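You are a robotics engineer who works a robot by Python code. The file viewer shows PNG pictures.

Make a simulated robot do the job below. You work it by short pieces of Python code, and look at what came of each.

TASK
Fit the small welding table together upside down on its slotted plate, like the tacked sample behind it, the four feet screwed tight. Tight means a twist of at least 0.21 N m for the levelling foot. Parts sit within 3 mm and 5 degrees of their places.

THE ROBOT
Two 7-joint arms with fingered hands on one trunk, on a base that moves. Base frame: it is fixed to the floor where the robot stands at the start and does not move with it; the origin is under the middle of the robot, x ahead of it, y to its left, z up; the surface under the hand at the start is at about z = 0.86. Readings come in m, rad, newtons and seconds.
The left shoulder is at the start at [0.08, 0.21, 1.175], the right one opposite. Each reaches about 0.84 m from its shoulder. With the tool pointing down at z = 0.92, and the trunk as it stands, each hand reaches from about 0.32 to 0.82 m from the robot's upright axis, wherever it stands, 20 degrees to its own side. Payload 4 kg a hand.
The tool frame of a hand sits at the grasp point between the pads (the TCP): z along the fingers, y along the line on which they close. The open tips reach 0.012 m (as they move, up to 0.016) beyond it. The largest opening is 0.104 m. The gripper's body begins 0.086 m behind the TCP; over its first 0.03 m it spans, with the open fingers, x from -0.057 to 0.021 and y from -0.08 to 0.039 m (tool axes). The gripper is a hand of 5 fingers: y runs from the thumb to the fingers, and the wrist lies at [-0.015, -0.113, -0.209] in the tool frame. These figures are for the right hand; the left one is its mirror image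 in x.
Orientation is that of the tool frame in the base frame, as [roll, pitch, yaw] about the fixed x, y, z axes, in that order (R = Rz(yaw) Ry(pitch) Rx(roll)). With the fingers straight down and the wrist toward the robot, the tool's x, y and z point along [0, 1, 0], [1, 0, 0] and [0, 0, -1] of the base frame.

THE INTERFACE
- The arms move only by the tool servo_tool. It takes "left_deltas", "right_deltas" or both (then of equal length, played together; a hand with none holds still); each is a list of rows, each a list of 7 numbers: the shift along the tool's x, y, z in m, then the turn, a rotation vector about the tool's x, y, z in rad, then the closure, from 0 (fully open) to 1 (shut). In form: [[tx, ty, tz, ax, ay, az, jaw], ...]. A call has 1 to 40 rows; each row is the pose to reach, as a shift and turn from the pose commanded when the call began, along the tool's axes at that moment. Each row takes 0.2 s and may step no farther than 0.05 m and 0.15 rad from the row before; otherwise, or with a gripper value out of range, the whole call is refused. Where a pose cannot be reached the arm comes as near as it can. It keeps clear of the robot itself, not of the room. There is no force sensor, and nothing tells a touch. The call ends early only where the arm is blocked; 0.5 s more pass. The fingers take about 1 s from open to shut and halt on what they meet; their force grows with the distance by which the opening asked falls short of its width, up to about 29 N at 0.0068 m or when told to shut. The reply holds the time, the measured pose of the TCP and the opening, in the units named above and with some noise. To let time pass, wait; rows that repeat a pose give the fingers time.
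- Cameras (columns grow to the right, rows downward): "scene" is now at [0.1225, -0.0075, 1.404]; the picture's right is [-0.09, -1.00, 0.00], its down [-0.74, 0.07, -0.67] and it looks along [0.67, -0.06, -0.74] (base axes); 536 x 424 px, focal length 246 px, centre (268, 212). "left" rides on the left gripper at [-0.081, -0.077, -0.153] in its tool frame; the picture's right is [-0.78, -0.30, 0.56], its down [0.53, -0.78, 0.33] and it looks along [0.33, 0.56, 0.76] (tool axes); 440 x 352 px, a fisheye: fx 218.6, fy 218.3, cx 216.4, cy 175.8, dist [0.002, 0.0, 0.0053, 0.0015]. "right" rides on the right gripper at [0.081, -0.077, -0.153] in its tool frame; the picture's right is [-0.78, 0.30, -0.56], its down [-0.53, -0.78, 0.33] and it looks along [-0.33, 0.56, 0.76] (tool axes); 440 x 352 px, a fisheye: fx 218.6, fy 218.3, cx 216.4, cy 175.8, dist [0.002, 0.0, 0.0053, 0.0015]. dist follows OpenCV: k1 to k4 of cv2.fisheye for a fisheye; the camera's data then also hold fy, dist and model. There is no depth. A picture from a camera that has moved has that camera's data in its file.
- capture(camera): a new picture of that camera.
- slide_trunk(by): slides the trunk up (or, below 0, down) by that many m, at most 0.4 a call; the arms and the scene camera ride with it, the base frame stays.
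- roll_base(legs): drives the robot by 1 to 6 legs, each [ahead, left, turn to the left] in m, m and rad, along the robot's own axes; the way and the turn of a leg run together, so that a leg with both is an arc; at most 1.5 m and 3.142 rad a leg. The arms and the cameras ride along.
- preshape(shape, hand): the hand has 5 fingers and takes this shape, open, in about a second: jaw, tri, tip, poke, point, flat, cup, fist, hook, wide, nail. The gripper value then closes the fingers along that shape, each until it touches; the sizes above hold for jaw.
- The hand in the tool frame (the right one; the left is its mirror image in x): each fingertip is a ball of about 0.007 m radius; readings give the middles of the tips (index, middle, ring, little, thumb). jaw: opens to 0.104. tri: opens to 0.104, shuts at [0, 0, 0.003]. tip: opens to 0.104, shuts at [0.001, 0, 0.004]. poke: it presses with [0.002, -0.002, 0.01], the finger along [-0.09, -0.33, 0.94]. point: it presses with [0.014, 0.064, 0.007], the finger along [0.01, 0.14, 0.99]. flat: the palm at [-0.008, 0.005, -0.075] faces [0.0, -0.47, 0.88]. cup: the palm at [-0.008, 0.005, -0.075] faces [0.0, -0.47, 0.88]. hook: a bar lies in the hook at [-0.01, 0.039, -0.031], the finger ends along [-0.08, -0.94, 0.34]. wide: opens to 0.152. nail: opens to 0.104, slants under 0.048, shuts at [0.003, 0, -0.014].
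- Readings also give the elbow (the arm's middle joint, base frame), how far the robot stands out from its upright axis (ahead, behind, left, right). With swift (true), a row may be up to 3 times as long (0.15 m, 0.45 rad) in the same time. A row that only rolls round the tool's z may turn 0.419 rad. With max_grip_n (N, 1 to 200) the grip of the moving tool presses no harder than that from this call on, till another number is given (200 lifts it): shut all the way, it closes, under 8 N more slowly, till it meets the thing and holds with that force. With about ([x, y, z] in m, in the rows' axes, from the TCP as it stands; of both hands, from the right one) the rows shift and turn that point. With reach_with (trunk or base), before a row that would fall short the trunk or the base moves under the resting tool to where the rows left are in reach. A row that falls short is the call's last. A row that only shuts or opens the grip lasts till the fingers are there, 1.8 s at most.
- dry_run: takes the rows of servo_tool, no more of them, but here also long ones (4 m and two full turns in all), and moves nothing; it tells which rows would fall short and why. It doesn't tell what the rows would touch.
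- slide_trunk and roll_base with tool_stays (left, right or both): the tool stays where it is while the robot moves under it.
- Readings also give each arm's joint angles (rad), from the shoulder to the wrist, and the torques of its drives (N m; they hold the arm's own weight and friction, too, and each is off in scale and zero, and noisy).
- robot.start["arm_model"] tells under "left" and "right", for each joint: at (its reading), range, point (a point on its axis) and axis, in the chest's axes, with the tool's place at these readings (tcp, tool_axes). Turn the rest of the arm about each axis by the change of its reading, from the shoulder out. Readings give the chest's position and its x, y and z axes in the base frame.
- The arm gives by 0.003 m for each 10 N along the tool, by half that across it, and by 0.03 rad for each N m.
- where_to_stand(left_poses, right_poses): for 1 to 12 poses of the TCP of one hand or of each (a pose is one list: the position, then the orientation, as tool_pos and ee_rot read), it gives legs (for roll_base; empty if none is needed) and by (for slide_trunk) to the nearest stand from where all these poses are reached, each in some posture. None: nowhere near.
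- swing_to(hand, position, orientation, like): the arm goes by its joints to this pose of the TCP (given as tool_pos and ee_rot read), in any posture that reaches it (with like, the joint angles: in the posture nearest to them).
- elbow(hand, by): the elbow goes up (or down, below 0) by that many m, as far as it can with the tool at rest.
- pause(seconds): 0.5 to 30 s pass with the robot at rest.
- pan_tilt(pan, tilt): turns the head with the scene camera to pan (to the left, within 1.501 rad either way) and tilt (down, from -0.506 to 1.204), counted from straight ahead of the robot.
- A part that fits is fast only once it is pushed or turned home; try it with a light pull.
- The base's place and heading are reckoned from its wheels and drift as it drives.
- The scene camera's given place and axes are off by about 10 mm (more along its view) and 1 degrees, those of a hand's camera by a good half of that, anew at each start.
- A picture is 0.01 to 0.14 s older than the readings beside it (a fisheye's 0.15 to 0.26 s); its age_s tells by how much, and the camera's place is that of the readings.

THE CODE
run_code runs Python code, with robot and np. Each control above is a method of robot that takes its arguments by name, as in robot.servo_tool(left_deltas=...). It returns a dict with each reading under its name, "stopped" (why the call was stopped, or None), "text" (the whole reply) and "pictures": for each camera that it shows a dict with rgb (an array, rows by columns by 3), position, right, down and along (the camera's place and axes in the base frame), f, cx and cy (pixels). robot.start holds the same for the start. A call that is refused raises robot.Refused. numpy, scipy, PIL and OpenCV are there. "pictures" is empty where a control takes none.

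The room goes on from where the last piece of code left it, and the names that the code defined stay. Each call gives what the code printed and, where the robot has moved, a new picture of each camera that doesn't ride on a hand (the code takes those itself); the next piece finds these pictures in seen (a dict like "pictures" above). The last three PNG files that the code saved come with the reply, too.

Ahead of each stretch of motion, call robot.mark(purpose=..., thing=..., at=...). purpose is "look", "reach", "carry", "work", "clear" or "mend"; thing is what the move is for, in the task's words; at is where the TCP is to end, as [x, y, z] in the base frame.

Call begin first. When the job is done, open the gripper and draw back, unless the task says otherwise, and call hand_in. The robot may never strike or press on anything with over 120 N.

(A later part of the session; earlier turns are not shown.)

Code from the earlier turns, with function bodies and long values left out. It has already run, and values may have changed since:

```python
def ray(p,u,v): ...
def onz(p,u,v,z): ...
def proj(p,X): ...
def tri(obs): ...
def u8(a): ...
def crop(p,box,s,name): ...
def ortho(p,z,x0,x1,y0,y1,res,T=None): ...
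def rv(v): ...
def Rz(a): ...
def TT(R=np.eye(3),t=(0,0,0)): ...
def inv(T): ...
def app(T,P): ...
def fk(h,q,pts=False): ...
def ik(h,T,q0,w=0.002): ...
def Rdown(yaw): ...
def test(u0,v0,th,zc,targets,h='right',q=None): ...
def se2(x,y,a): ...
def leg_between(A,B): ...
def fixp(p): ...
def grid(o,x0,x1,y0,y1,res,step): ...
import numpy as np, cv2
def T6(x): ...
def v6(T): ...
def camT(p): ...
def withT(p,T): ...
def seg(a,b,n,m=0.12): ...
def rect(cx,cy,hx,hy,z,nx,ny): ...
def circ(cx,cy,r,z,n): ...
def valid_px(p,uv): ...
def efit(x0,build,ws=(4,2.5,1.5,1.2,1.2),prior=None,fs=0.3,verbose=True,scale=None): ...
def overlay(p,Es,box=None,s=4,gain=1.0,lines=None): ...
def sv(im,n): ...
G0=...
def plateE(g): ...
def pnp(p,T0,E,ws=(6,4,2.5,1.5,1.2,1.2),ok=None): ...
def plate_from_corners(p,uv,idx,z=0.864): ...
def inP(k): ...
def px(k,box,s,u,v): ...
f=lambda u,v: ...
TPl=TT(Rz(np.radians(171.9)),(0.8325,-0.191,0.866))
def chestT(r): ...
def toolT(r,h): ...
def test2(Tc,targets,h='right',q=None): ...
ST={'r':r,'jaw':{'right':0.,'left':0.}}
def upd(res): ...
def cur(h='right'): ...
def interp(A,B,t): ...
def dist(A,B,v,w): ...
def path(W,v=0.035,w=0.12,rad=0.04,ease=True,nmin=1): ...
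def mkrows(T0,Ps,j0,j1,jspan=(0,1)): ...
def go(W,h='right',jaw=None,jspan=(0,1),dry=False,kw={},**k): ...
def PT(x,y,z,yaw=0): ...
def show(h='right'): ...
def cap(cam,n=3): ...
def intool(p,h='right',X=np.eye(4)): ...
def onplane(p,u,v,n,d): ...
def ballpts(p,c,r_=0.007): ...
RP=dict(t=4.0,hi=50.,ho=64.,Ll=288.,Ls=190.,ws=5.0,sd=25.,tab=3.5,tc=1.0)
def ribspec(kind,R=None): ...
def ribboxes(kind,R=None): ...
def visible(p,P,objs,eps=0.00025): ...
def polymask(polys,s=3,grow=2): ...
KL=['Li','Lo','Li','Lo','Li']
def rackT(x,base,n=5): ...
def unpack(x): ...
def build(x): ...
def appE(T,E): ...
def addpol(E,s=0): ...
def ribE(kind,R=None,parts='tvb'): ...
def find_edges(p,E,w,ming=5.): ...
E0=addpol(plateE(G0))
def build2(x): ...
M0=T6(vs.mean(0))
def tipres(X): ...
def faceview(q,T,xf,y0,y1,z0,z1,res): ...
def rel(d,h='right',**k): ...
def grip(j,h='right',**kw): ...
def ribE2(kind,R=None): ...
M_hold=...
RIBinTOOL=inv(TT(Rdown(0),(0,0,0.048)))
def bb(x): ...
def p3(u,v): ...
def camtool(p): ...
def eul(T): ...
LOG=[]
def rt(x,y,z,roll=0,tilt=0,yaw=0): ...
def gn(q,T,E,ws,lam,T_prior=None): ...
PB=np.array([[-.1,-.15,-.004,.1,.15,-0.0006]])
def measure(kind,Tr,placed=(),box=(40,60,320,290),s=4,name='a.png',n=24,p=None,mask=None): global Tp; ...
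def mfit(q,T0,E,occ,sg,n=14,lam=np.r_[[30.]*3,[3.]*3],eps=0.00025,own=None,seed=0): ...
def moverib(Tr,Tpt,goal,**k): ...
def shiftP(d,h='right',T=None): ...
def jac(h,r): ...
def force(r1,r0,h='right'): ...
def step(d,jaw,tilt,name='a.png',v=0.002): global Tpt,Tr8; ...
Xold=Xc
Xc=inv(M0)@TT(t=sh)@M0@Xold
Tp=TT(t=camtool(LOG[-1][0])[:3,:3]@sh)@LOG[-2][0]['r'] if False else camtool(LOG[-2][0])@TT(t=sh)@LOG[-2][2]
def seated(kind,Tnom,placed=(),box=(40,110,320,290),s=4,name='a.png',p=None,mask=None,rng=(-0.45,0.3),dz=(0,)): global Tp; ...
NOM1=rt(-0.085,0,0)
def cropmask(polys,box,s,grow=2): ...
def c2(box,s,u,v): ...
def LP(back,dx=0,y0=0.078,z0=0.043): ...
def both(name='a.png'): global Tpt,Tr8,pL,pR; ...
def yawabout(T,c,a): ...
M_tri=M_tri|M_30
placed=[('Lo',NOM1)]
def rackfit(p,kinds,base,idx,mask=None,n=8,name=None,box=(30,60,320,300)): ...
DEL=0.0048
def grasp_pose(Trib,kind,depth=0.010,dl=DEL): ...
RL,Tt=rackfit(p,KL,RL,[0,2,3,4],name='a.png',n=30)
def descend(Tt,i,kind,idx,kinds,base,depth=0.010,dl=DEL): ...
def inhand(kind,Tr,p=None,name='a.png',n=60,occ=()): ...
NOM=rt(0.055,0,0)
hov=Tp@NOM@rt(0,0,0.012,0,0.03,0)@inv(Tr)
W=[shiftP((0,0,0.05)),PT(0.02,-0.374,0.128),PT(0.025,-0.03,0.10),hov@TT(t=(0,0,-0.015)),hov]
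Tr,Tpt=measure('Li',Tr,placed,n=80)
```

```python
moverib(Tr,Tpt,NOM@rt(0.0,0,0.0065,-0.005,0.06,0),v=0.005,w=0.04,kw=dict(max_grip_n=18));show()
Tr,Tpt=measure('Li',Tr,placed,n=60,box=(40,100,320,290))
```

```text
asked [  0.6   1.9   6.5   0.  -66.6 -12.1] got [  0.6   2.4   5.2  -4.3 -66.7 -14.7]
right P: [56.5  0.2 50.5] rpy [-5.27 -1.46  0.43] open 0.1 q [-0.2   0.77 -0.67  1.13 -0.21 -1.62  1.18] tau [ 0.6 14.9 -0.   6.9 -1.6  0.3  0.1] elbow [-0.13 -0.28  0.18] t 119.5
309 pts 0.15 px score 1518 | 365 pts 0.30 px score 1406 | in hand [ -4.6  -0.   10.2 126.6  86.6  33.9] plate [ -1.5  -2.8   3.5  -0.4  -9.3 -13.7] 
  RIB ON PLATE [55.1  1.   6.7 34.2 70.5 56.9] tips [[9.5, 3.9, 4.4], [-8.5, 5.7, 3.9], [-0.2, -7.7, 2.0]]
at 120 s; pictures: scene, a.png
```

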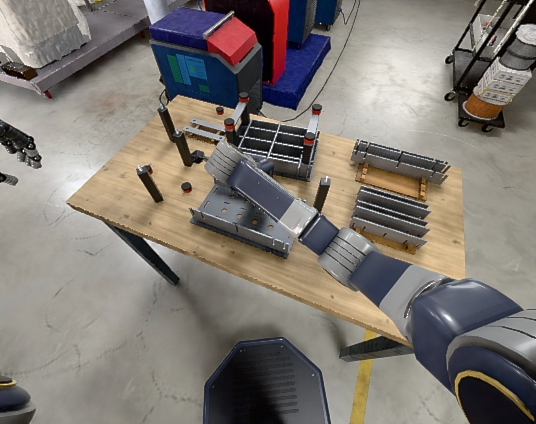

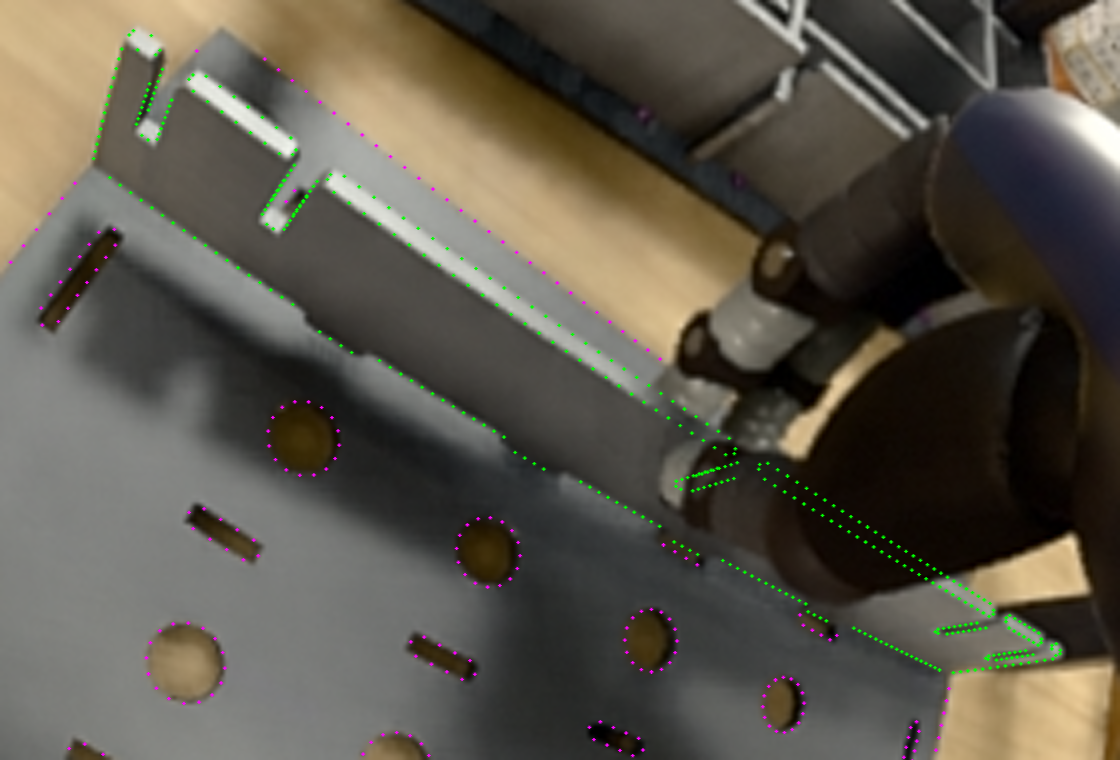

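```python
moverib(Tr,Tpt,NOM@rt(0.0,0,0.0062,-0.008,0.07,0),v=0.005,w=0.04);show()
Tr,Tpt=measure('Li',Tr,placed,n=60,box=(40,100,320,290))
```

```text
off target (tool axes) [ 0.0009 -0.0001  0.0033 -0.0012 -0.0011 -0.0014]
  asked [  0.5   0.1   0.7   3.2 -43.4  56. ] got [  1.2   0.1   4.    2.1 -44.5  54.5]
right P: [56.7  1.  46.4] rpy [-7.74 -1.62 -2.69] open 0.1 q [-0.24  0.82 -0.67  1.04 -0.22 -1.66  1.22] tau [ 0.3 14.8 -0.1  7.  -1.4  0.2  0.1] elbow [-0.13 -0.27  0.19] t 120.8
303 pts 0.16 px score 1355 | 358 pts 0.27 px score 1406 | in hand [ -4.6  -0.   10.1 125.4  87.8  31.6] plate [ -3.3  -1.6   4.4   3.9  -1.4 -14.5] 
  RIB ON PLATE [ 55.9  -0.3   5.7 -18.1  65.6  -1.8] tips [[9.5, 3.9, 4.4], [-7.0, 4.7, 3.9], [0.9, -8.4, 2.1]]
at 121 s; pictures: scene, a.png
```

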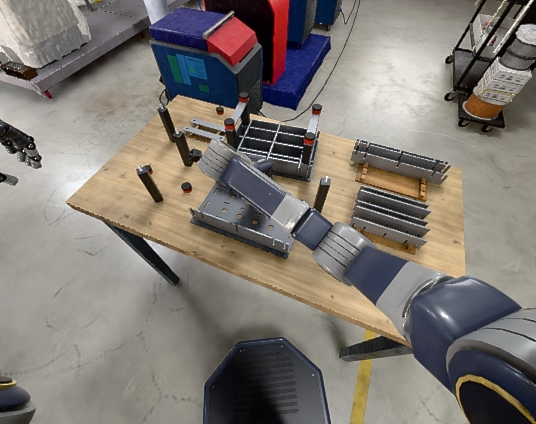

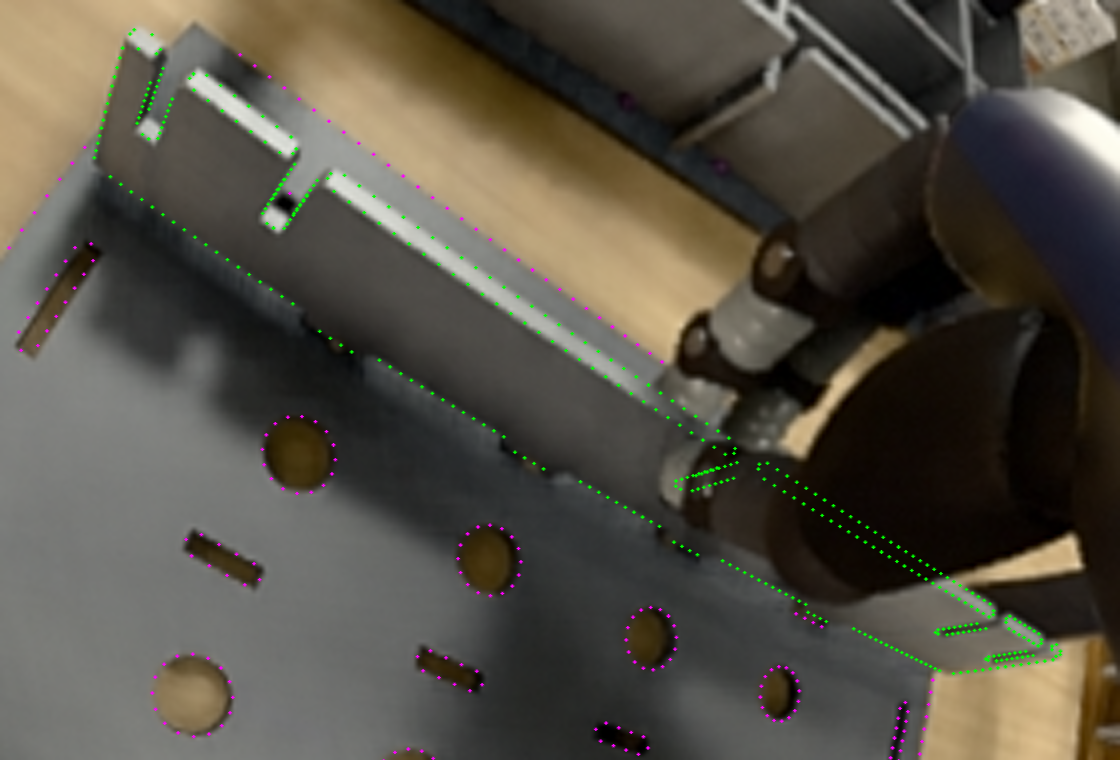

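```python
def sink(Tr,Tpt,NOM,tilt,z1=0.0052,z2=-0.001,v=0.002,**k):
    A=cur();r0=ST['r'];W=[A@Tpt@NOM@rt(0.004*tilt,0,z,0,tilt,0)@inv(Tr) for z in(z1,z2)]
    go(W,v=v,rad=0.0005,w=0.03,**k);print('  asked',eul(inv(A)@W[-1]),'got',eul(inv(A)@cur()),'F',force(ST['r'],r0))
robot.mark(purpose='work',thing='first low long rib',at=list(shiftP((0,0,-0.006))[:3,3]))
sink(Tr,Tpt,NOM,0.06);show()
Tr,Tpt=measure('Li',Tr,placed,n=60,box=(40,100,320,290))
```

```text
off target (tool axes) [-0.0008  0.     -0.0049 -0.0036  0.0006  0.0032]
  asked [ 0.5 -1.   6.5 -5.2 18.3 -0.6] got [-0.4 -1.1  1.6 -8.7 18.9  2.7] F [  1.6   2.3 -11.2]
right P: [55.7  0.5 44.8] rpy [-6.65 -2.14 -2.78] open 0.1 q [-0.24  0.8  -0.67  1.06 -0.23 -1.64  1.24] tau [ 0.2 10.5 -1.1  4.  -0.2  0.5  0.1] elbow [-0.13 -0.27  0.19] t 122.1
278 pts 0.19 px score 1255 | 347 pts 0.32 px score 1318 | in hand [ -5.5   0.6  10.  120.4 100.7 -38.5] plate [ -3.2  -2.6   3.5   6.8  -1.4 -13.2] 
  RIB ON PLATE [ 54.1   0.4   3.3  -2.2  59.8 -71.1] tips [[9.5, 3.9, 4.4], [-9.5, 4.6, 3.4], [0.3, -8.6, 3.3]]
at 122 s; pictures: scene, a.png
```

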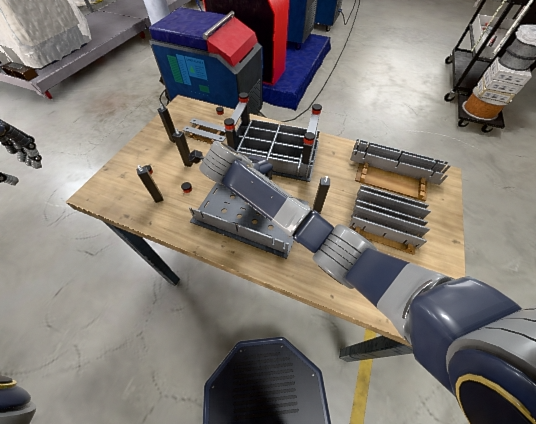

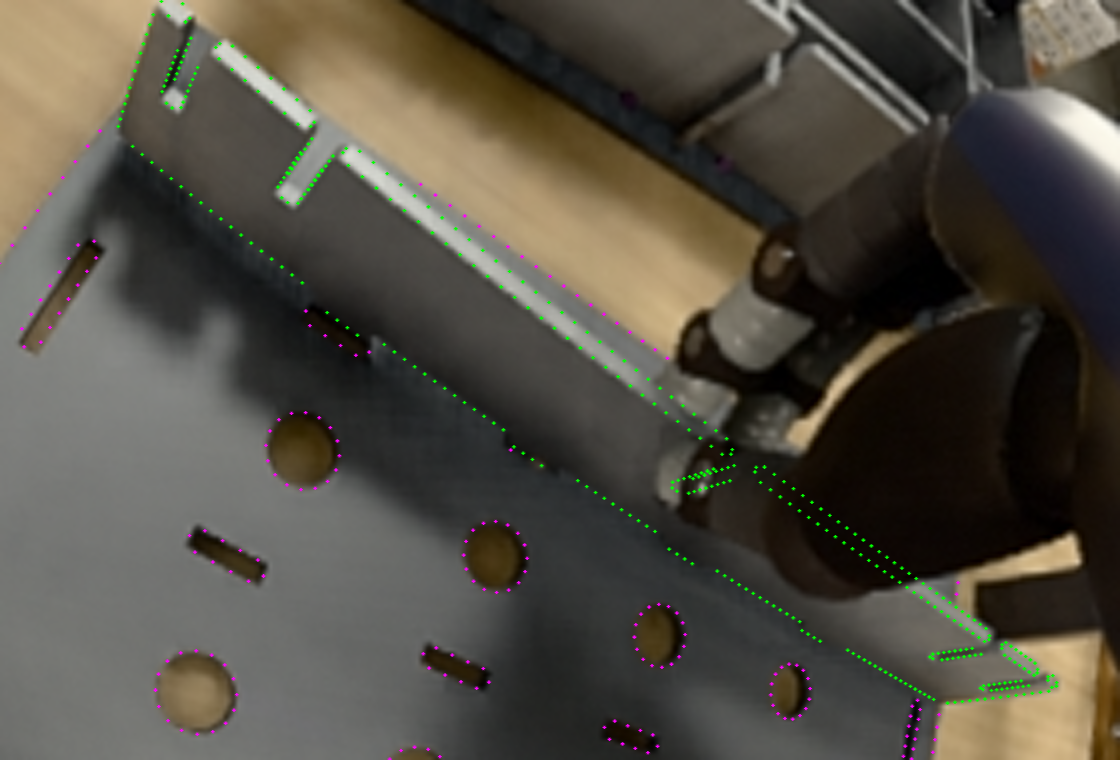

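```python
A=cur();D=Tpt@NOM@rt(0.0,0,0.0062,-0.005,0.06,0)@inv(Tr)
go([shiftP((0,0,0.0075)),shiftP((0,0,0.0045),T=A@D)],v=0.005,w=0.04,rad=0.001,kw=dict(max_grip_n=11));print(eul(D),eul(inv(A)@cur()));show()
Tr,Tpt=measure('Li',Tr,placed,n=60,box=(40,100,320,290))
```

```text
off target (tool axes) [ 0.001   0.0004  0.0032  0.008  -0.     -0.0019]
[ -0.3   0.7  -2.9  -8.6  -0.6 -70.6] [  0.1   1.3  -4.1  -0.5  -0.6 -72.6]
right P: [56.8  1.  48.9] rpy [-6.82 -1.68  1.36] open 0.1 q [-0.21  0.78 -0.68  1.11 -0.21 -1.62  1.16] tau [ 0.6 13.8 -0.1  7.7 -1.4  0.3  0. ] elbow [-0.13 -0.28  0.18] t 123.4
295 pts 0.15 px score 1491 | 348 pts 0.28 px score 1348 | in hand [ -4.8   1.5   9.7 150.3  82.4 -56.8] plate [-3.2 -3.4  5.  13.4 -0.4 -5. ] 
  RIB ON PLATE [ 55.4   1.2   5.5  20.5  47.2 -26.6] tips [[8.8, 4.8, 3.9], [-9.5, 4.6, 3.4], [0.3, -8.6, 3.3]]
at 123 s; pictures: scene, a.png
```

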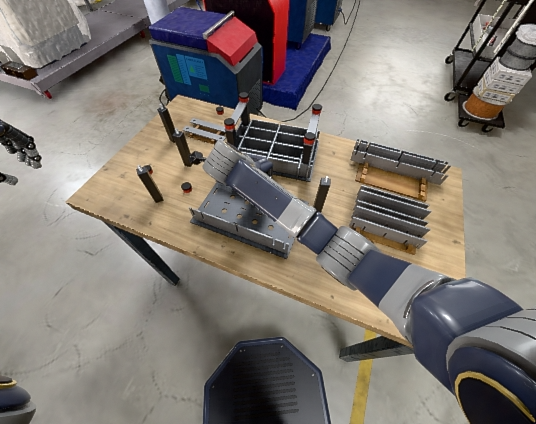

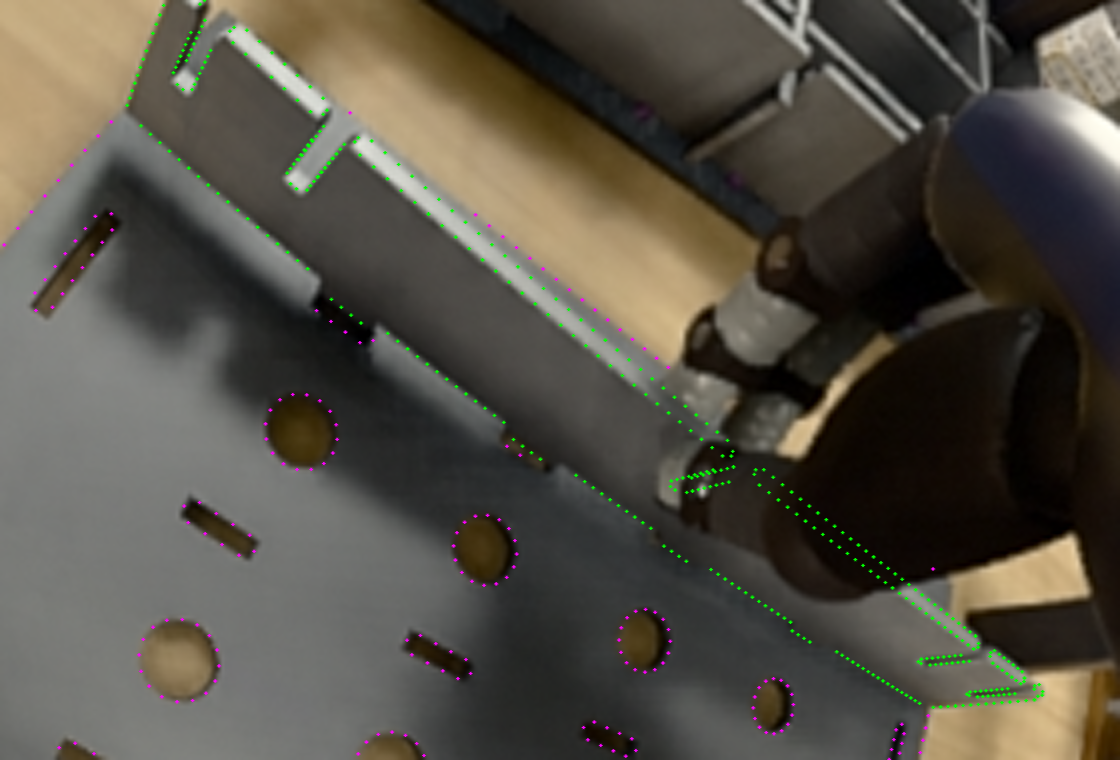

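```python
sel=[i for i in(1,3,6,9,12)]+list(range(len(LOG)-6,len(LOG)))
keys=[k for k in G0 if k!='hy']
vv=[];TT0=[]
for i in sel:
    p,Tr_,Tpt_,kd=LOG[i];qt=withT(p,M0@(Xold if i<=9 and LOG[i][0]['r']['time']<52 else Xc))
    oc=[(Tr_,ribboxes(kd))]+([(Tpt_@NOM1,ribboxes('Lo'))] if kd=='Li' else [])
    vv.append((qt,Tpt_,visible(qt,appE(Tpt_,E0),oc,eps=-0.002)))
def build(x):
    g=dict(G0);g.update({k:G0[k]+1000*x[i] for i,k in enumerate(keys)});E=addpol(plateE(g));n=len(keys)
    return [(q,appE(T@T6(x[n+6*j:n+6*j+6]),E),v) for j,(q,T,v) in enumerate(vv)]
x,sd=efit(np.zeros(len(keys)+6*len(vv)),build,ws=(2,1.5,1.2),prior=lambda x:x*5)
print({k:round(float(G0[k]+1000*x[i]),2) for i,k in enumerate(keys)})
print((x[len(keys):].reshape(-1,6)*1000).round(1))
b_=build(x);q,E,v=b_[-1];m,n_,ok,g_=find_edges(q,E,1.5);ok&=v;uv=proj(q,E[:,:3]);e=((m-uv)*n_).sum(1)
im=overlay(q,[],(30,100,310,352),5,gain=1.4)
for a,nn,ee in zip(uv[ok],n_[ok],e[ok]):
    a=(a-np.array([30,100])+0.5)*5;cv2.line(im,tuple(int(t) for t in a),tuple(int(t) for t in a+nn*ee*25),(255,0,255),1)
sv(im,'a.png')
```

```text
fit: ['372/652 0.15', '372/652 0.15', '370/652 0.17', '352/652 0.15', '190/652 0.44', '311/652 0.16', '349/652 0.18', '361/652 0.16', '362/652 0.15', '350/652 0.17', '342/652 0.16']
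{'hx': 100.55, 'x1': 55.17, 'x2': 85.41, 'y1': 105.02, 'y2': 135.04, 'w': 4.86, 'ti1': 24.99, 'ti2': 79.93, 'li': 16.81, 'to': 52.03, 'lo': 36.99, 'si': 70.13, 'lsi': 14.77, 'so': 27.58, 'lso': 26.84, 'ox': 27.57, 'oy1': 24.99, 'oy2': 74.93, 'r': 7.99}
[[-0.   0.3  0.1  0.8  5.2  0.8]
 [-0.6  0.4  0.8 -0.2  7.9 -1.1]
 [-0.2  0.3  0.3  0.4  5.6 -0.2]
 [-0.3  0.3  0.4  0.3  6.1  1. ]
 [-2.1  2.1  3.5 -2.4  4.4 -6.9]
 [-0.7  0.4  0.8 -0.8  6.9 -1.2]
 [ 0.1  0.2  0.1 -3.9  6.4 -0.5]
 [ 0.1  0.3  0.2 -3.9  6.5 -0.7]
 [ 0.1  0.2  0.  -3.6  4.8 -0.5]
 [ 0.1  0.2  0.  -3.8  4.3 -0.2]
 [ 0.   0.2  0.1 -3.7  5.4 -0.5]]
at 123 s; pictures: a.png
```

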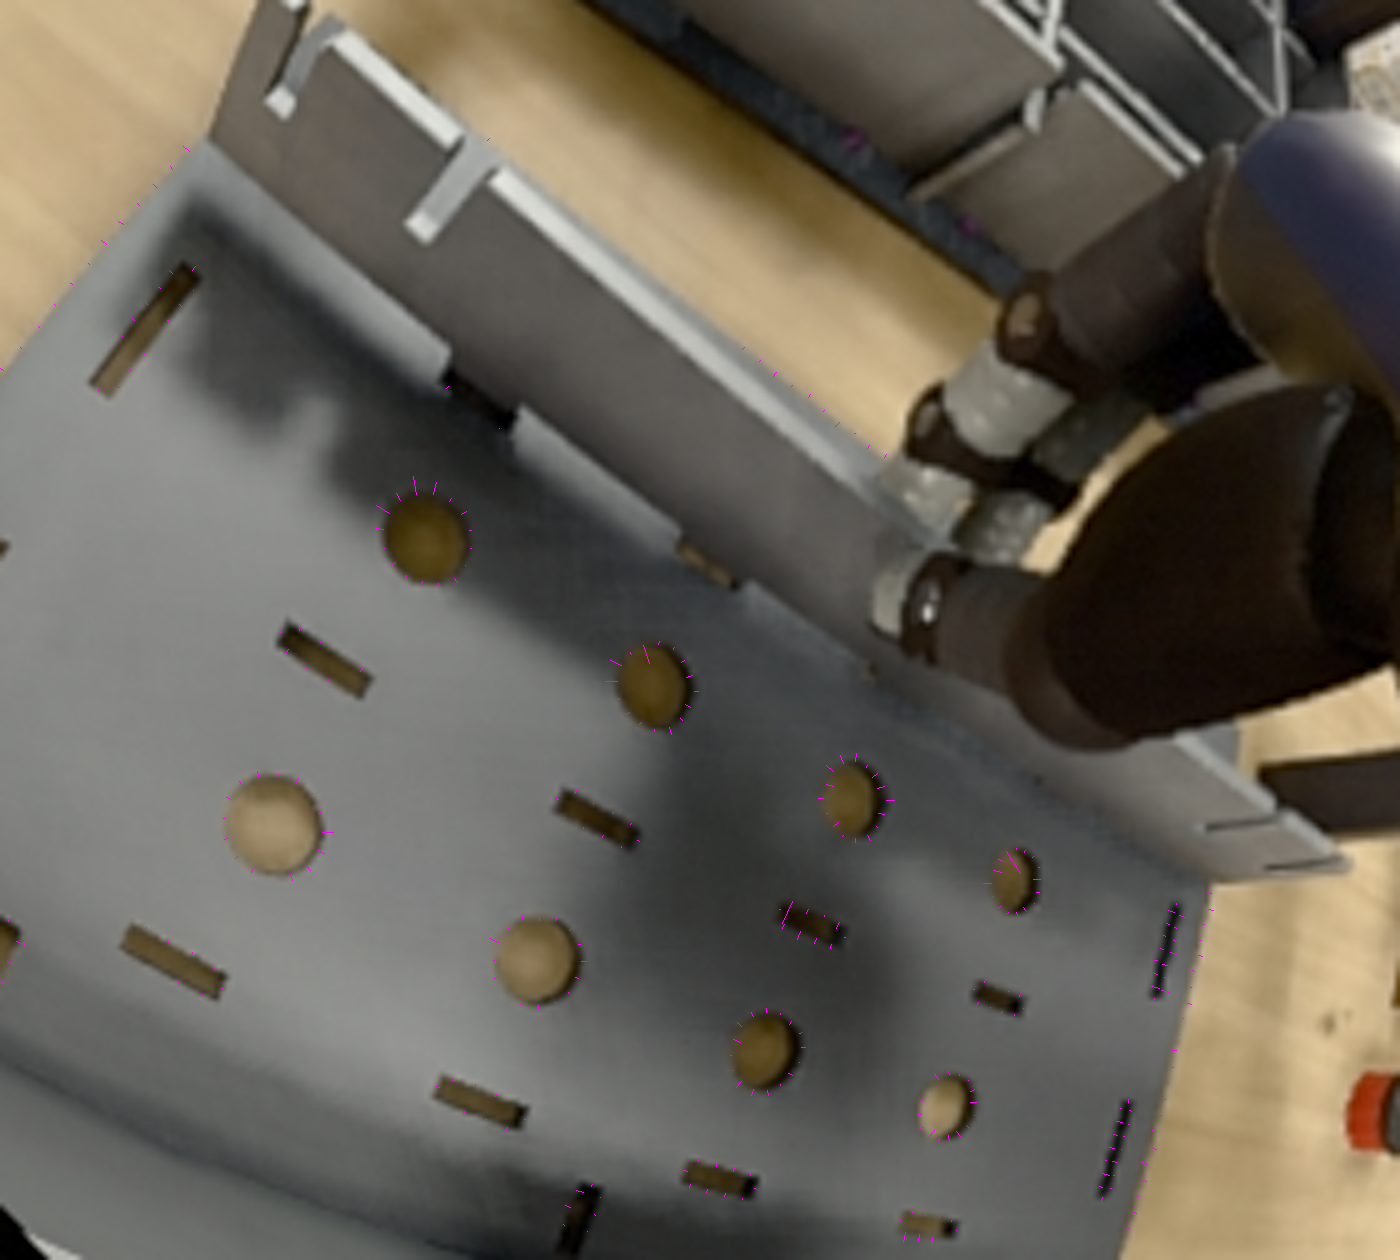

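```python
G0.update(hx=100.2,hy=150.1,x1=55,x2=85,y1=105,y2=135,w=4.85,ti1=25,ti2=80,li=16.8,to=52,lo=36.9,si=70,lsi=14.8,so=27.5,lso=26.8,ox=27.5,oy1=25,oy2=75,r=8)
E0=addpol(plateE(G0));RP.update(Ll=290.,tc=0.8)
idx=[i for i,l in enumerate(LOG) if l[0]['r']['time']>75 and l[0]['r']['time']<84 or l[0]['r']['time']>104];print(idx)
ks=['ho','hi','Ll','t','sd','tab','ws','ch'];vv=[]
for i in idx:
    p,Tr_,Tpt_,kd=LOG[i];qt=withT(p,M0@Xc);E=ribE2(kd)
    vv.append((qt,Tr_,visible(qt,appE(Tr_,E),[(Tr_,ribboxes(kd)),(Tpt_,PB)]),kd,Tpt_))
def build(x):
    R=dict(RP);R.update({k:RP[k]+1000*x[i] for i,k in enumerate(ks)});n=len(ks);Ek={k:ribE2(k,R) for k in('Lo','Li')}
    return [(q,appE(T@T6(x[n+6*j:n+6*j+6]),Ek[kd]),v) for j,(q,T,v,kd,_) in enumerate(vv)]
x,sd=efit(np.zeros(len(ks)+6*len(vv)),build,ws=(2,1.5,1.2),prior=lambda x:x*5)
print({k:round(float(RP[k]+1000*x[i]),2) for i,k in enumerate(ks)},(sd[:8]*1000).round(2))
for j,(q,T,v,kd,Tpt_) in enumerate(vv):
    T=T@T6(x[8+6*j:14+6*j]);oc=[(T,ribboxes(kd))]+([(Tpt_@NOM1,ribboxes('Lo'))] if kd=='Li' else [])
    Tq,_,s=mfit(q,Tpt_,E0,oc,np.zeros(6),n=1,eps=-0.0015);print(kd,eul(inv(Tq)@T),eul(inv(TPl)@camtool(LOG[idx[j]][0])@Tq))
```

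```text
[14, 15, 16, 17, 24, 25, 26, 27, 28, 29]
fit: ['243/496 0.14', '233/496 0.15', '223/496 0.16', '228/496 0.17', '218/496 0.16', '309/488 0.14', '308/488 0.16', '299/488 0.18', '280/488 0.20', '294/488 0.14']
{'ho': 55.08, 'hi': 43.47, 'Ll': 289.59, 't': 3.94, 'sd': 21.26, 'tab': 4.35, 'ws': 5.01, 'ch': 1.28} [0.2  0.19 0.08 0.02 0.13 0.15 0.03 0.03]
Lo [-84.7  -0.1   1.1   2.2 137.7  -0.1] [ -2.5  -4.7   4.6   2.2  -2.  -10.4]
Lo [-84.9  -0.1   0.9   0.8  57.5  -0.1] [-4.5 -6.1  4.8  2.4  0.4 -9.8]
Lo [-84.8   0.    0.6   1.    2.1  -0.7] [-4.  -5.5  3.8  4.2  2.5 -8.5]
Lo [-85.1   0.3   2.3  -9.   -8.5  -1.2] [-3.1 -6.7  6.   3.2 -0.4 -9.3]
Lo [-85.   -0.5   0.9  -0.1   6.9  -1. ] [ -2.9  -5.2   4.6   0.6   0.9 -11.7]
Li [ 52.2   2.5  14.2  64.7  59.3 -10.3] [ -2.4  -3.8   5.5   3.6   1.3 -15.4]
Li [54.4  1.4  8.1 36.6 68.7 57.3] [ -1.5  -2.6   3.7  -3.2  -5.4 -14.2]
Li [ 55.3   0.4   7.  -16.1  65.4  -1.8] [ -3.3  -1.5   4.5   1.5   1.  -14.9]
Li [ 53.5   1.    4.7   0.3  59.7 -71.3] [ -3.2  -2.4   3.7   4.2   0.8 -13.3]
Li [ 54.7   1.7   6.9  23.1  47.  -26.4] [-3.2 -3.1  5.2 10.6  2.9 -5.4]
at 123 s; pictures: none, as the robot has not moved
```

```python
RP.update(ho=55.9,hi=44.2,Ll=289.7,t=3.95,sd=22.05,tab=3.7,ws=5.0,ch=1.28)
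_r2=ribE2
def ribE2(kind,R=None):
    E=_r2(kind,R);b=(E[:,2]<=0)&(np.abs(E[:,4])>0.9);E[b,2]+=np.where(E[b,2]<0,0.0002,0.0008);return E
Tr,Tpt=measure('Li',Tr,placed,n=20,p=LOG[-1][0],name=None)
moverib(Tr,Tpt,NOM@rt(-0.0015,0,0.0052,-0.003,0.2,0.004),v=0.005,w=0.05);show()
Tr,Tpt=measure('Li',Tr,placed,n=60,box=(40,100,320,290))
```

```text
293 pts 0.14 px score 1493 | 349 pts 0.19 px score 1600 | in hand [ -5.5   2.2  10.4 149.7  86.6 -57.3] plate [-3.2 -3.1  5.2 10.7  2.8 -5.4] 
  RIB ON PLATE [ 54.7   1.7   6.1  22.6  48.2 -26.5] tips [[8.8, 4.8, 3.9], [-9.5, 4.6, 3.4], [0.3, -8.6, 3.3]]
  asked [ -0.5   4.3   2.3 147.7 -14.7 -50.9] got [ -0.9   2.7   2.5 144.1 -12.8 -49.1]
right P: [59.6 -0.1 46.6] rpy [-7.68  6.85  3.16] open 0.1 q [-0.21  0.84 -0.61  1.03 -0.08 -1.62  1.04] tau [-0.1 15.4  0.2  6.5 -1.1  0.2  0. ] elbow [-0.12 -0.27  0.2 ] t 124.7
307 pts 0.16 px score 1391 | 360 pts 0.17 px score 1642 | in hand [ -3.7   2.9  10.  167.8  47.1 -56.1] plate [ -2.9  -3.1   4.    0.6   9.1 -12.4] 
  RIB ON PLATE [ 55.1   0.7   4.9  24.6 147.9  10.5] tips [[9.8, 5.7, 4.1], [-9.5, 4.6, 3.4], [1.3, -8.4, 2.5]]
at 125 s; pictures: scene, a.png
```

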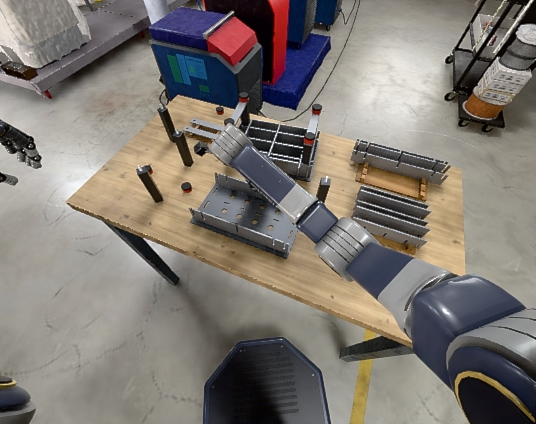

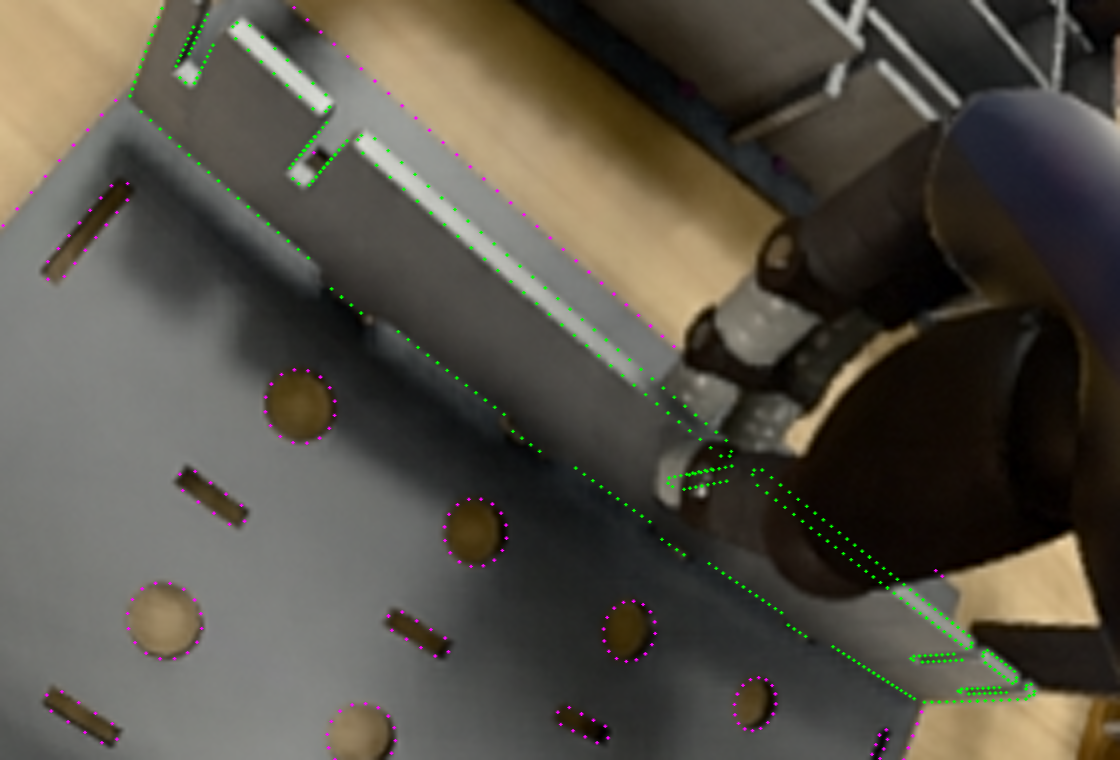

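```python
r0=ST['r'];A=cur()
W=[A@Tpt@NOM@rt(*g_)@inv(Tr) for g_ in[(0.0010,0.0003,0.0040,0.020,0.148,-0.008),(0.0016,0,0.0015,0.012,0.148,-0.016)]]
go(W,v=0.0008,w=0.008,rad=0.0005,ease=False);print(eul(inv(A)@W[-1]),eul(inv(A)@cur()),force(ST['r'],r0));show()
Tr,Tpt=measure('Li',Tr,placed,n=60,box=(40,100,320,290))
```

```text
[-0.1  1.9  3.3  4.6 -9.7 27.3] [-0.5  2.7  2.7  1.7 -9.6 21.1] [ 0.2 -0.4  1.2]
right P: [62.  -0.9 43.7] rpy [-8.37  6.78  1.94] open 0.1 q [-0.22  0.85 -0.61  1.   -0.09 -1.62  1.06] tau [ 0.8 15.3 -0.2  7.3 -1.2  0.2  0.1] elbow [-0.12 -0.27  0.2 ] t 126.2
289 pts 0.17 px score 1331 | 365 pts 0.16 px score 1718 | in hand [ -4.1   2.6  10.3 163.6  61.9 -51.4] plate [ -2.2  -2.    3.7   0.8   0.  -16.1] 
  RIB ON PLATE [ 55.5  -0.5   1.7   9.9 171.9  -3.7] tips [[9.8, 5.7, 4.1], [-8.3, 6.1, 4.6], [0.8, -9.2, 2.9]]
at 126 s; pictures: scene, a.png
```

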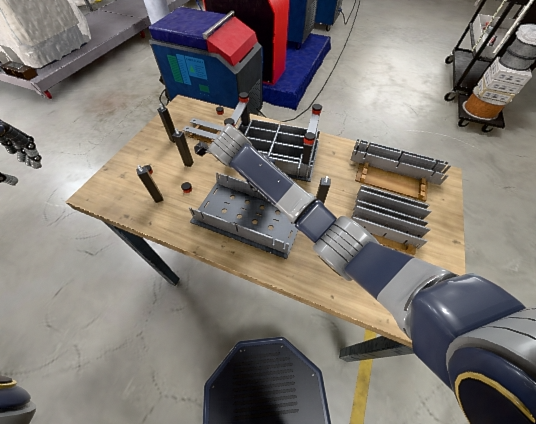

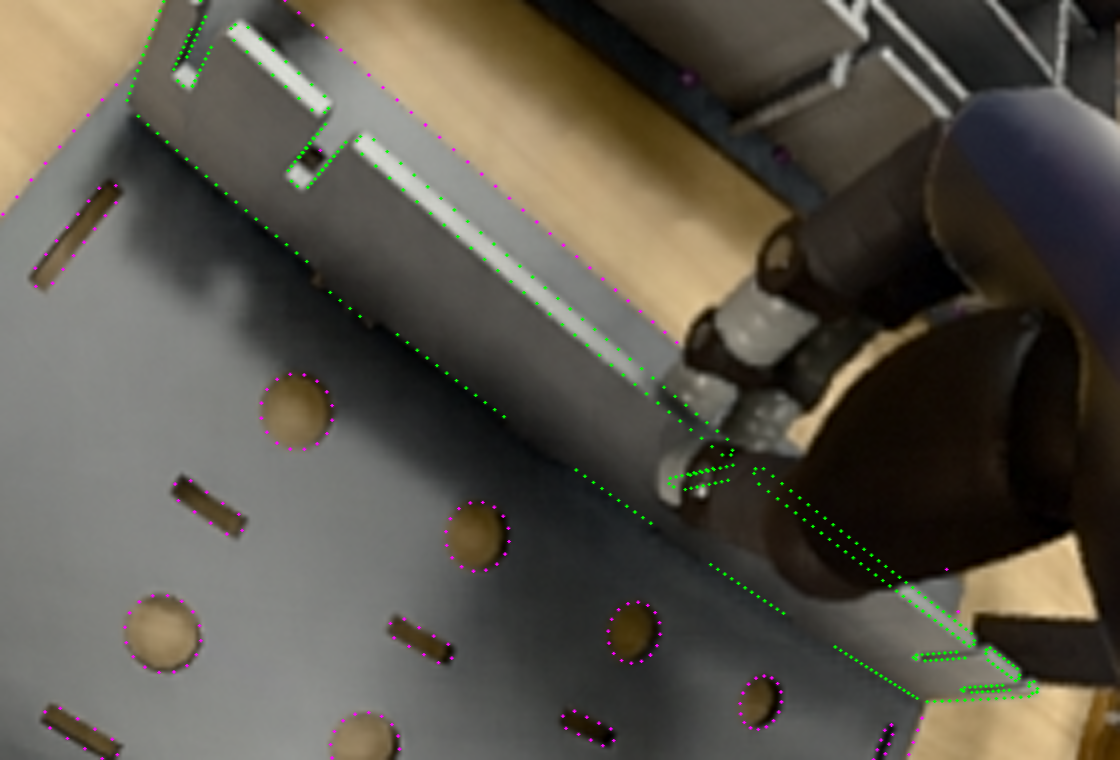

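```python
r0=ST['r'];moverib(Tr,Tpt,NOM@rt(0,0,-0.0025,0,0.0,0),v=0.003,w=0.05);print(force(ST['r'],r0));show()
Tr,Tpt=seated('Li',NOM,placed,rng=(-0.2,0.2),box=(40,100,320,290))
```

```text
asked [   1.8   -6.4    3.9 -169.6  -16.8   23.2] got [   1.7   -5.2    3.4 -163.8  -16.6   29.1]
[ 1.7  0.9 -5.5]
right P: [56.4  0.2 40.7] rpy [-9.46 -2.75  1.67] open 0.1 q [-0.23  0.79 -0.69  1.06 -0.24 -1.62  1.17] tau [ 0.8 12.4 -0.7  5.9 -1.   0.4  0.1] elbow [-0.14 -0.27  0.19] t 127.7
276 pts 0.16 px score 1317 | 353 pts 0.17 px score 1605 | in hand [ -4.8   2.3  10.7 167.9  74.6 -47.1] plate [ -2.4  -1.8   4.2   5.1  -7.8 -14.6] 
  RIB vs its place [ 0.2 -0.5 -0.2  0.1 24.7 -1.8] tips [[8.1, 5.3, 4.2], [-8.3, 4.9, 4.3], [0.2, -8.1, 2.6]]
at 128 s; pictures: scene, a.png
```

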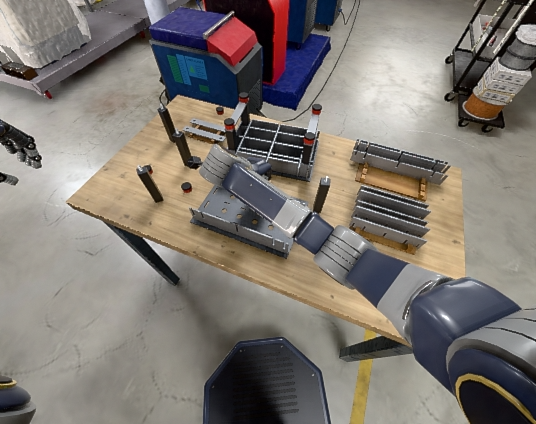

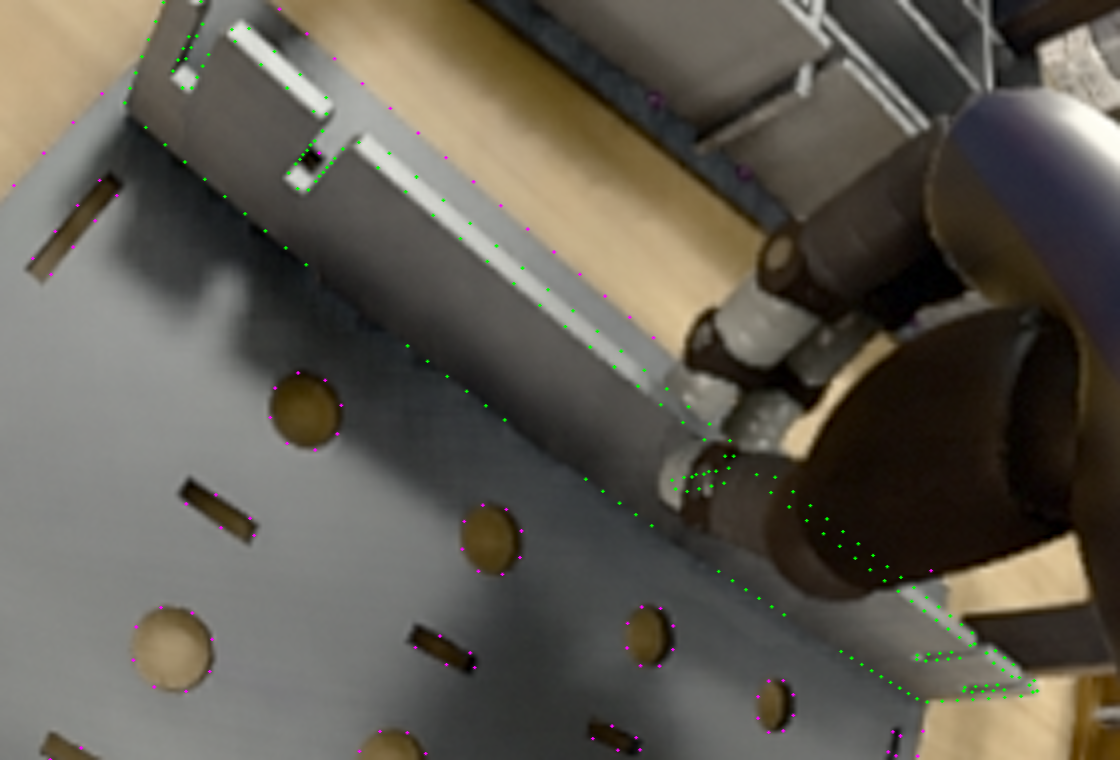

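```python
def release(kind,NOM,jaw=0.85,rng=(-0.3,0.3)):
    go([cur()],jaw=jaw,nmin=3)
    Tr,Tpt=seated(kind,NOM,placed,rng=rng,mask=M_tri,name=None)
    return eul(inv(Tpt@NOM)@Tr)
robot.mark(purpose='clear',thing='first low long rib',at=list(shiftP((0,0,0.07))[:3,3]))
e_=release('Li',NOM)
assert abs(e_[4])<40
placed.append(('Li',NOM))
DEL=0.0036
G=grasp_pose(RL@TT(t=(0.09,0,0)),'Lo',dl=DEL)
robot.mark(purpose='reach',thing='second tall long rib',at=list(G[:3,3]))
W=[shiftP((0,0,0.07)),PT(0.08,-0.18,0.205),G@TT(t=(0,0,-0.11)),G@TT(t=(0,0,-0.028))]
print(go(W,rad=[0.03,0.09,0.05],dry=True)[:40])
go(W,rad=[0.03,0.09,0.05],v=0.04);show()
p=cap('right');RL,Tt=rackfit(p,KL,RL,[2,3,4],name='a.png',n=30);print(eul(grasp_pose(Tt@TT(t=(0.09,0,0)),'Lo',dl=DEL)))
```

```text
252 pts 0.16 px score 1240 | 347 pts 0.19 px score 1577 | in hand [ -5.    1.8  12.2 166.4  58.1 -46.8] plate [ -3.4  -1.4   3.9   4.7  -1.6 -13.4] 
  RIB vs its place [ 0.3 -0.5 -0.3 -0.6  1.6 -2.1] tips [[7.7, 15.4, 3.9], [-8.1, 14.1, 3.8], [-0.8, -16.3, 2.6]]
every row is in reach
right fingertips a
right P: [ 349.9 -373.    89. ] rpy [ 0.11 -0.32 -0.79] open 14.9 q [ 0.6   0.99 -0.32  0.78  0.18 -1.1   0.15] tau [ 0.5 15.6 -0.8  7.  -0.2  0.9  0. ] elbow [-0.06 -0.43  0.23] t 134.5
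rack 657 pts 0.33 px score 2713 [ 258.3 -372.6   10.9    7.7   -3.9  -12.7]
[ 1.5 -1.7 27.8  3.   4.2 -1.6]
at 135 s; pictures: scene, a.png
```

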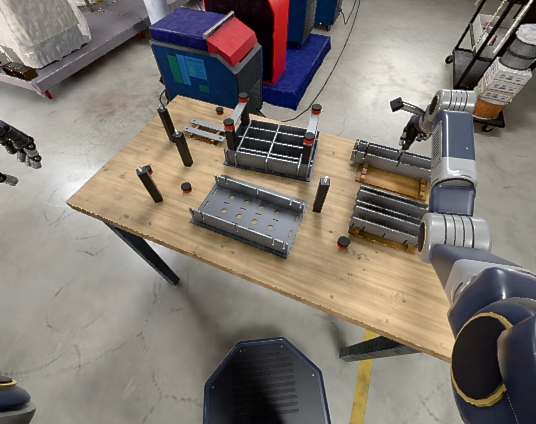

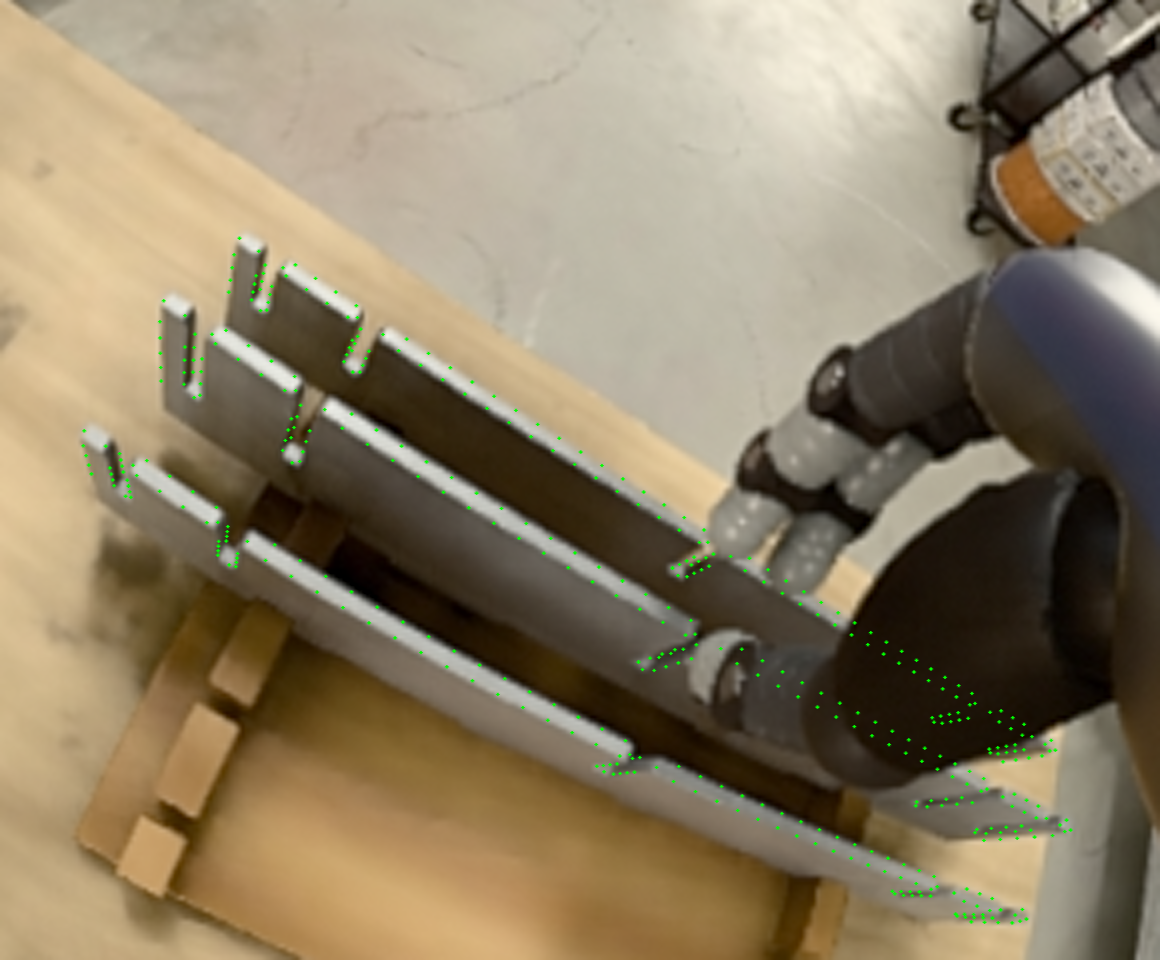

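```python
for i in(15,16,17):
    p_,Tr_,_,kd=LOG[i];inhand(kd,Tr_,p=p_,name=None,n=1)
def onerib(p,kind,T0,occ,mask=None,n=20):
    p['mask']=M_tri if mask is None else mask;qt=withT(p,M0@Xc);E=ribE2(kind);E=E[E[:,2]>0.015]
    T,v,s=mfit(qt,T0,E,occ,np.r_[[0.001]*3,[0.004]*3],n=n,own=ribboxes(kind),lam=np.r_[[60.]*3,[150.,30.,60.]]);print('rib',s,eul(inv(T0)@T));return T
def pick(kind,i,others,kinds,base,p,depth=0.010,dl=0.0036):
    Tt=inv(camtool(p))@base;occ=lambda Tt:[(Tt@TT(t=(0.03*j,0,0)),ribboxes(kinds[j])) for j in others]
    T=onerib(p,kind,Tt@TT(t=(0.03*i,0,0)),occ(Tt));Tb=camtool(p)@T
    g=grasp_pose(T,kind,depth,dl);g[:3,:3]=rv([0,0,v6(g)[5]]);A=cur()
    go([A@g@TT(t=(0,0,-0.017)),A@g],v=0.02,rad=0.008)
    p=cap('right',2);T=onerib(p,kind,inv(camtool(p))@Tb,occ(inv(camtool(p))@base));print('left to go',eul(grasp_pose(T,kind,depth,dl)));show()
    return T
T=pick('Lo',3,[2,4],KL,RL,p)
```

```text
252 pts 0.17 px score 1224 in hand [ -7.8   0.7  13.  -70.1  64.8  54.2] tips [[7.3, 5.2, 1.4], [-10.5, 5.1, -1.0], [0.2, -5.9, -1.0]] open 0.0122
237 pts 0.17 px score 1169 in hand [ -3.3   0.3  14.3 -73.4  13.3  53.6] tips [[7.3, 5.2, 1.4], [-8.9, 6.0, -1.0], [0.5, -4.0, -1.1]] open 0.0126
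248 pts 0.18 px score 1199 in hand [ -3.6   0.7  13.4 -74.6  -1.4  53.3] tips [[7.0, 3.8, -0.1], [-8.6, 5.8, 0.2], [1.6, -3.9, -1.3]] open 0.0112
rib 219 pts 0.21 px score 1051 [ 0.4  0.1 -0.4 -0.9  5.3  0.3]
rib 198 pts 0.19 px score 1019 [ 0.2 -3.7  1.7 -1.9 -0.1  3.2]
left to go [-1.5  0.4  0.4  8.3  4.  -1.5]
right P: [ 349.5 -371.3   60.2] rpy [ 0.06 -0.44 -0.68] open 14.9 q [ 0.59  0.96 -0.32  0.75  0.18 -1.03  0.15] tau [ 0.9 15.5 -0.8  6.9 -0.2  0.8  0. ] elbow [-0.06 -0.43  0.22] t 135.7
at 136 s; pictures: scene
```

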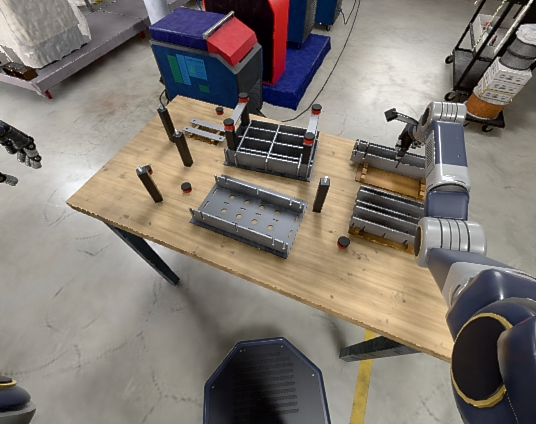

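```python
A=cur();go([A@TT(t=(-0.0024,0,0))],nmin=2);print(eul(inv(A)@cur()))
p=cap('right',2);T=onerib(p,'Lo',inv(camtool(p))@A@T,[]);print('left to go',eul(grasp_pose(T,'Lo',0.01,0.0027)))
grip(1.0,max_grip_n=12);print(ST['r']['right_fingertips'])
NOM=rt(0.085,0,0)
robot.mark(purpose='carry',thing='second tall long rib',at=list(app(Tp,[0.085,0.003,0.049])))
go([shiftP((0,0,0.075))],v=0.018);show()
Tr=inhand('Lo',T)
```

```text
[-2.1 -0.6 -1.4  2.  -0.   1. ]
rib 201 pts 0.19 px score 1024 [-0.7 -1.1  1.4 -2.8  3.2 -2.4]
left to go [-1.   0.5  0.6 12.1  2.  -0.2]
[[0.0084, 0.0056, 0.0042], [-0.0087, 0.0062, 0.0043], [-0.0249, -0.0076, -0.0567], [-0.0358, -0.0087, -0.0627], [-0.0004, -0.0085, 0.0024]]
right P: [ 349.3 -374.2  136.6] rpy [ 0.11 -0.32 -0.68] open 0.0 q [ 0.61  1.04 -0.33  0.86  0.2  -1.22  0.16] tau [ 0.8 19.3  0.1  8.9 -0.1  1.8  0.1] elbow [-0.05 -0.43  0.24] t 139.1
297 pts 0.18 px score 1404 in hand [-1.9  0.7 -2.2 60.2 20.3 29.8] tips [[8.4, 5.6, 4.2], [-8.7, 6.2, 4.3], [-0.4, -8.5, 2.4]] open 0.0
at 139 s; pictures: scene, a.png
```

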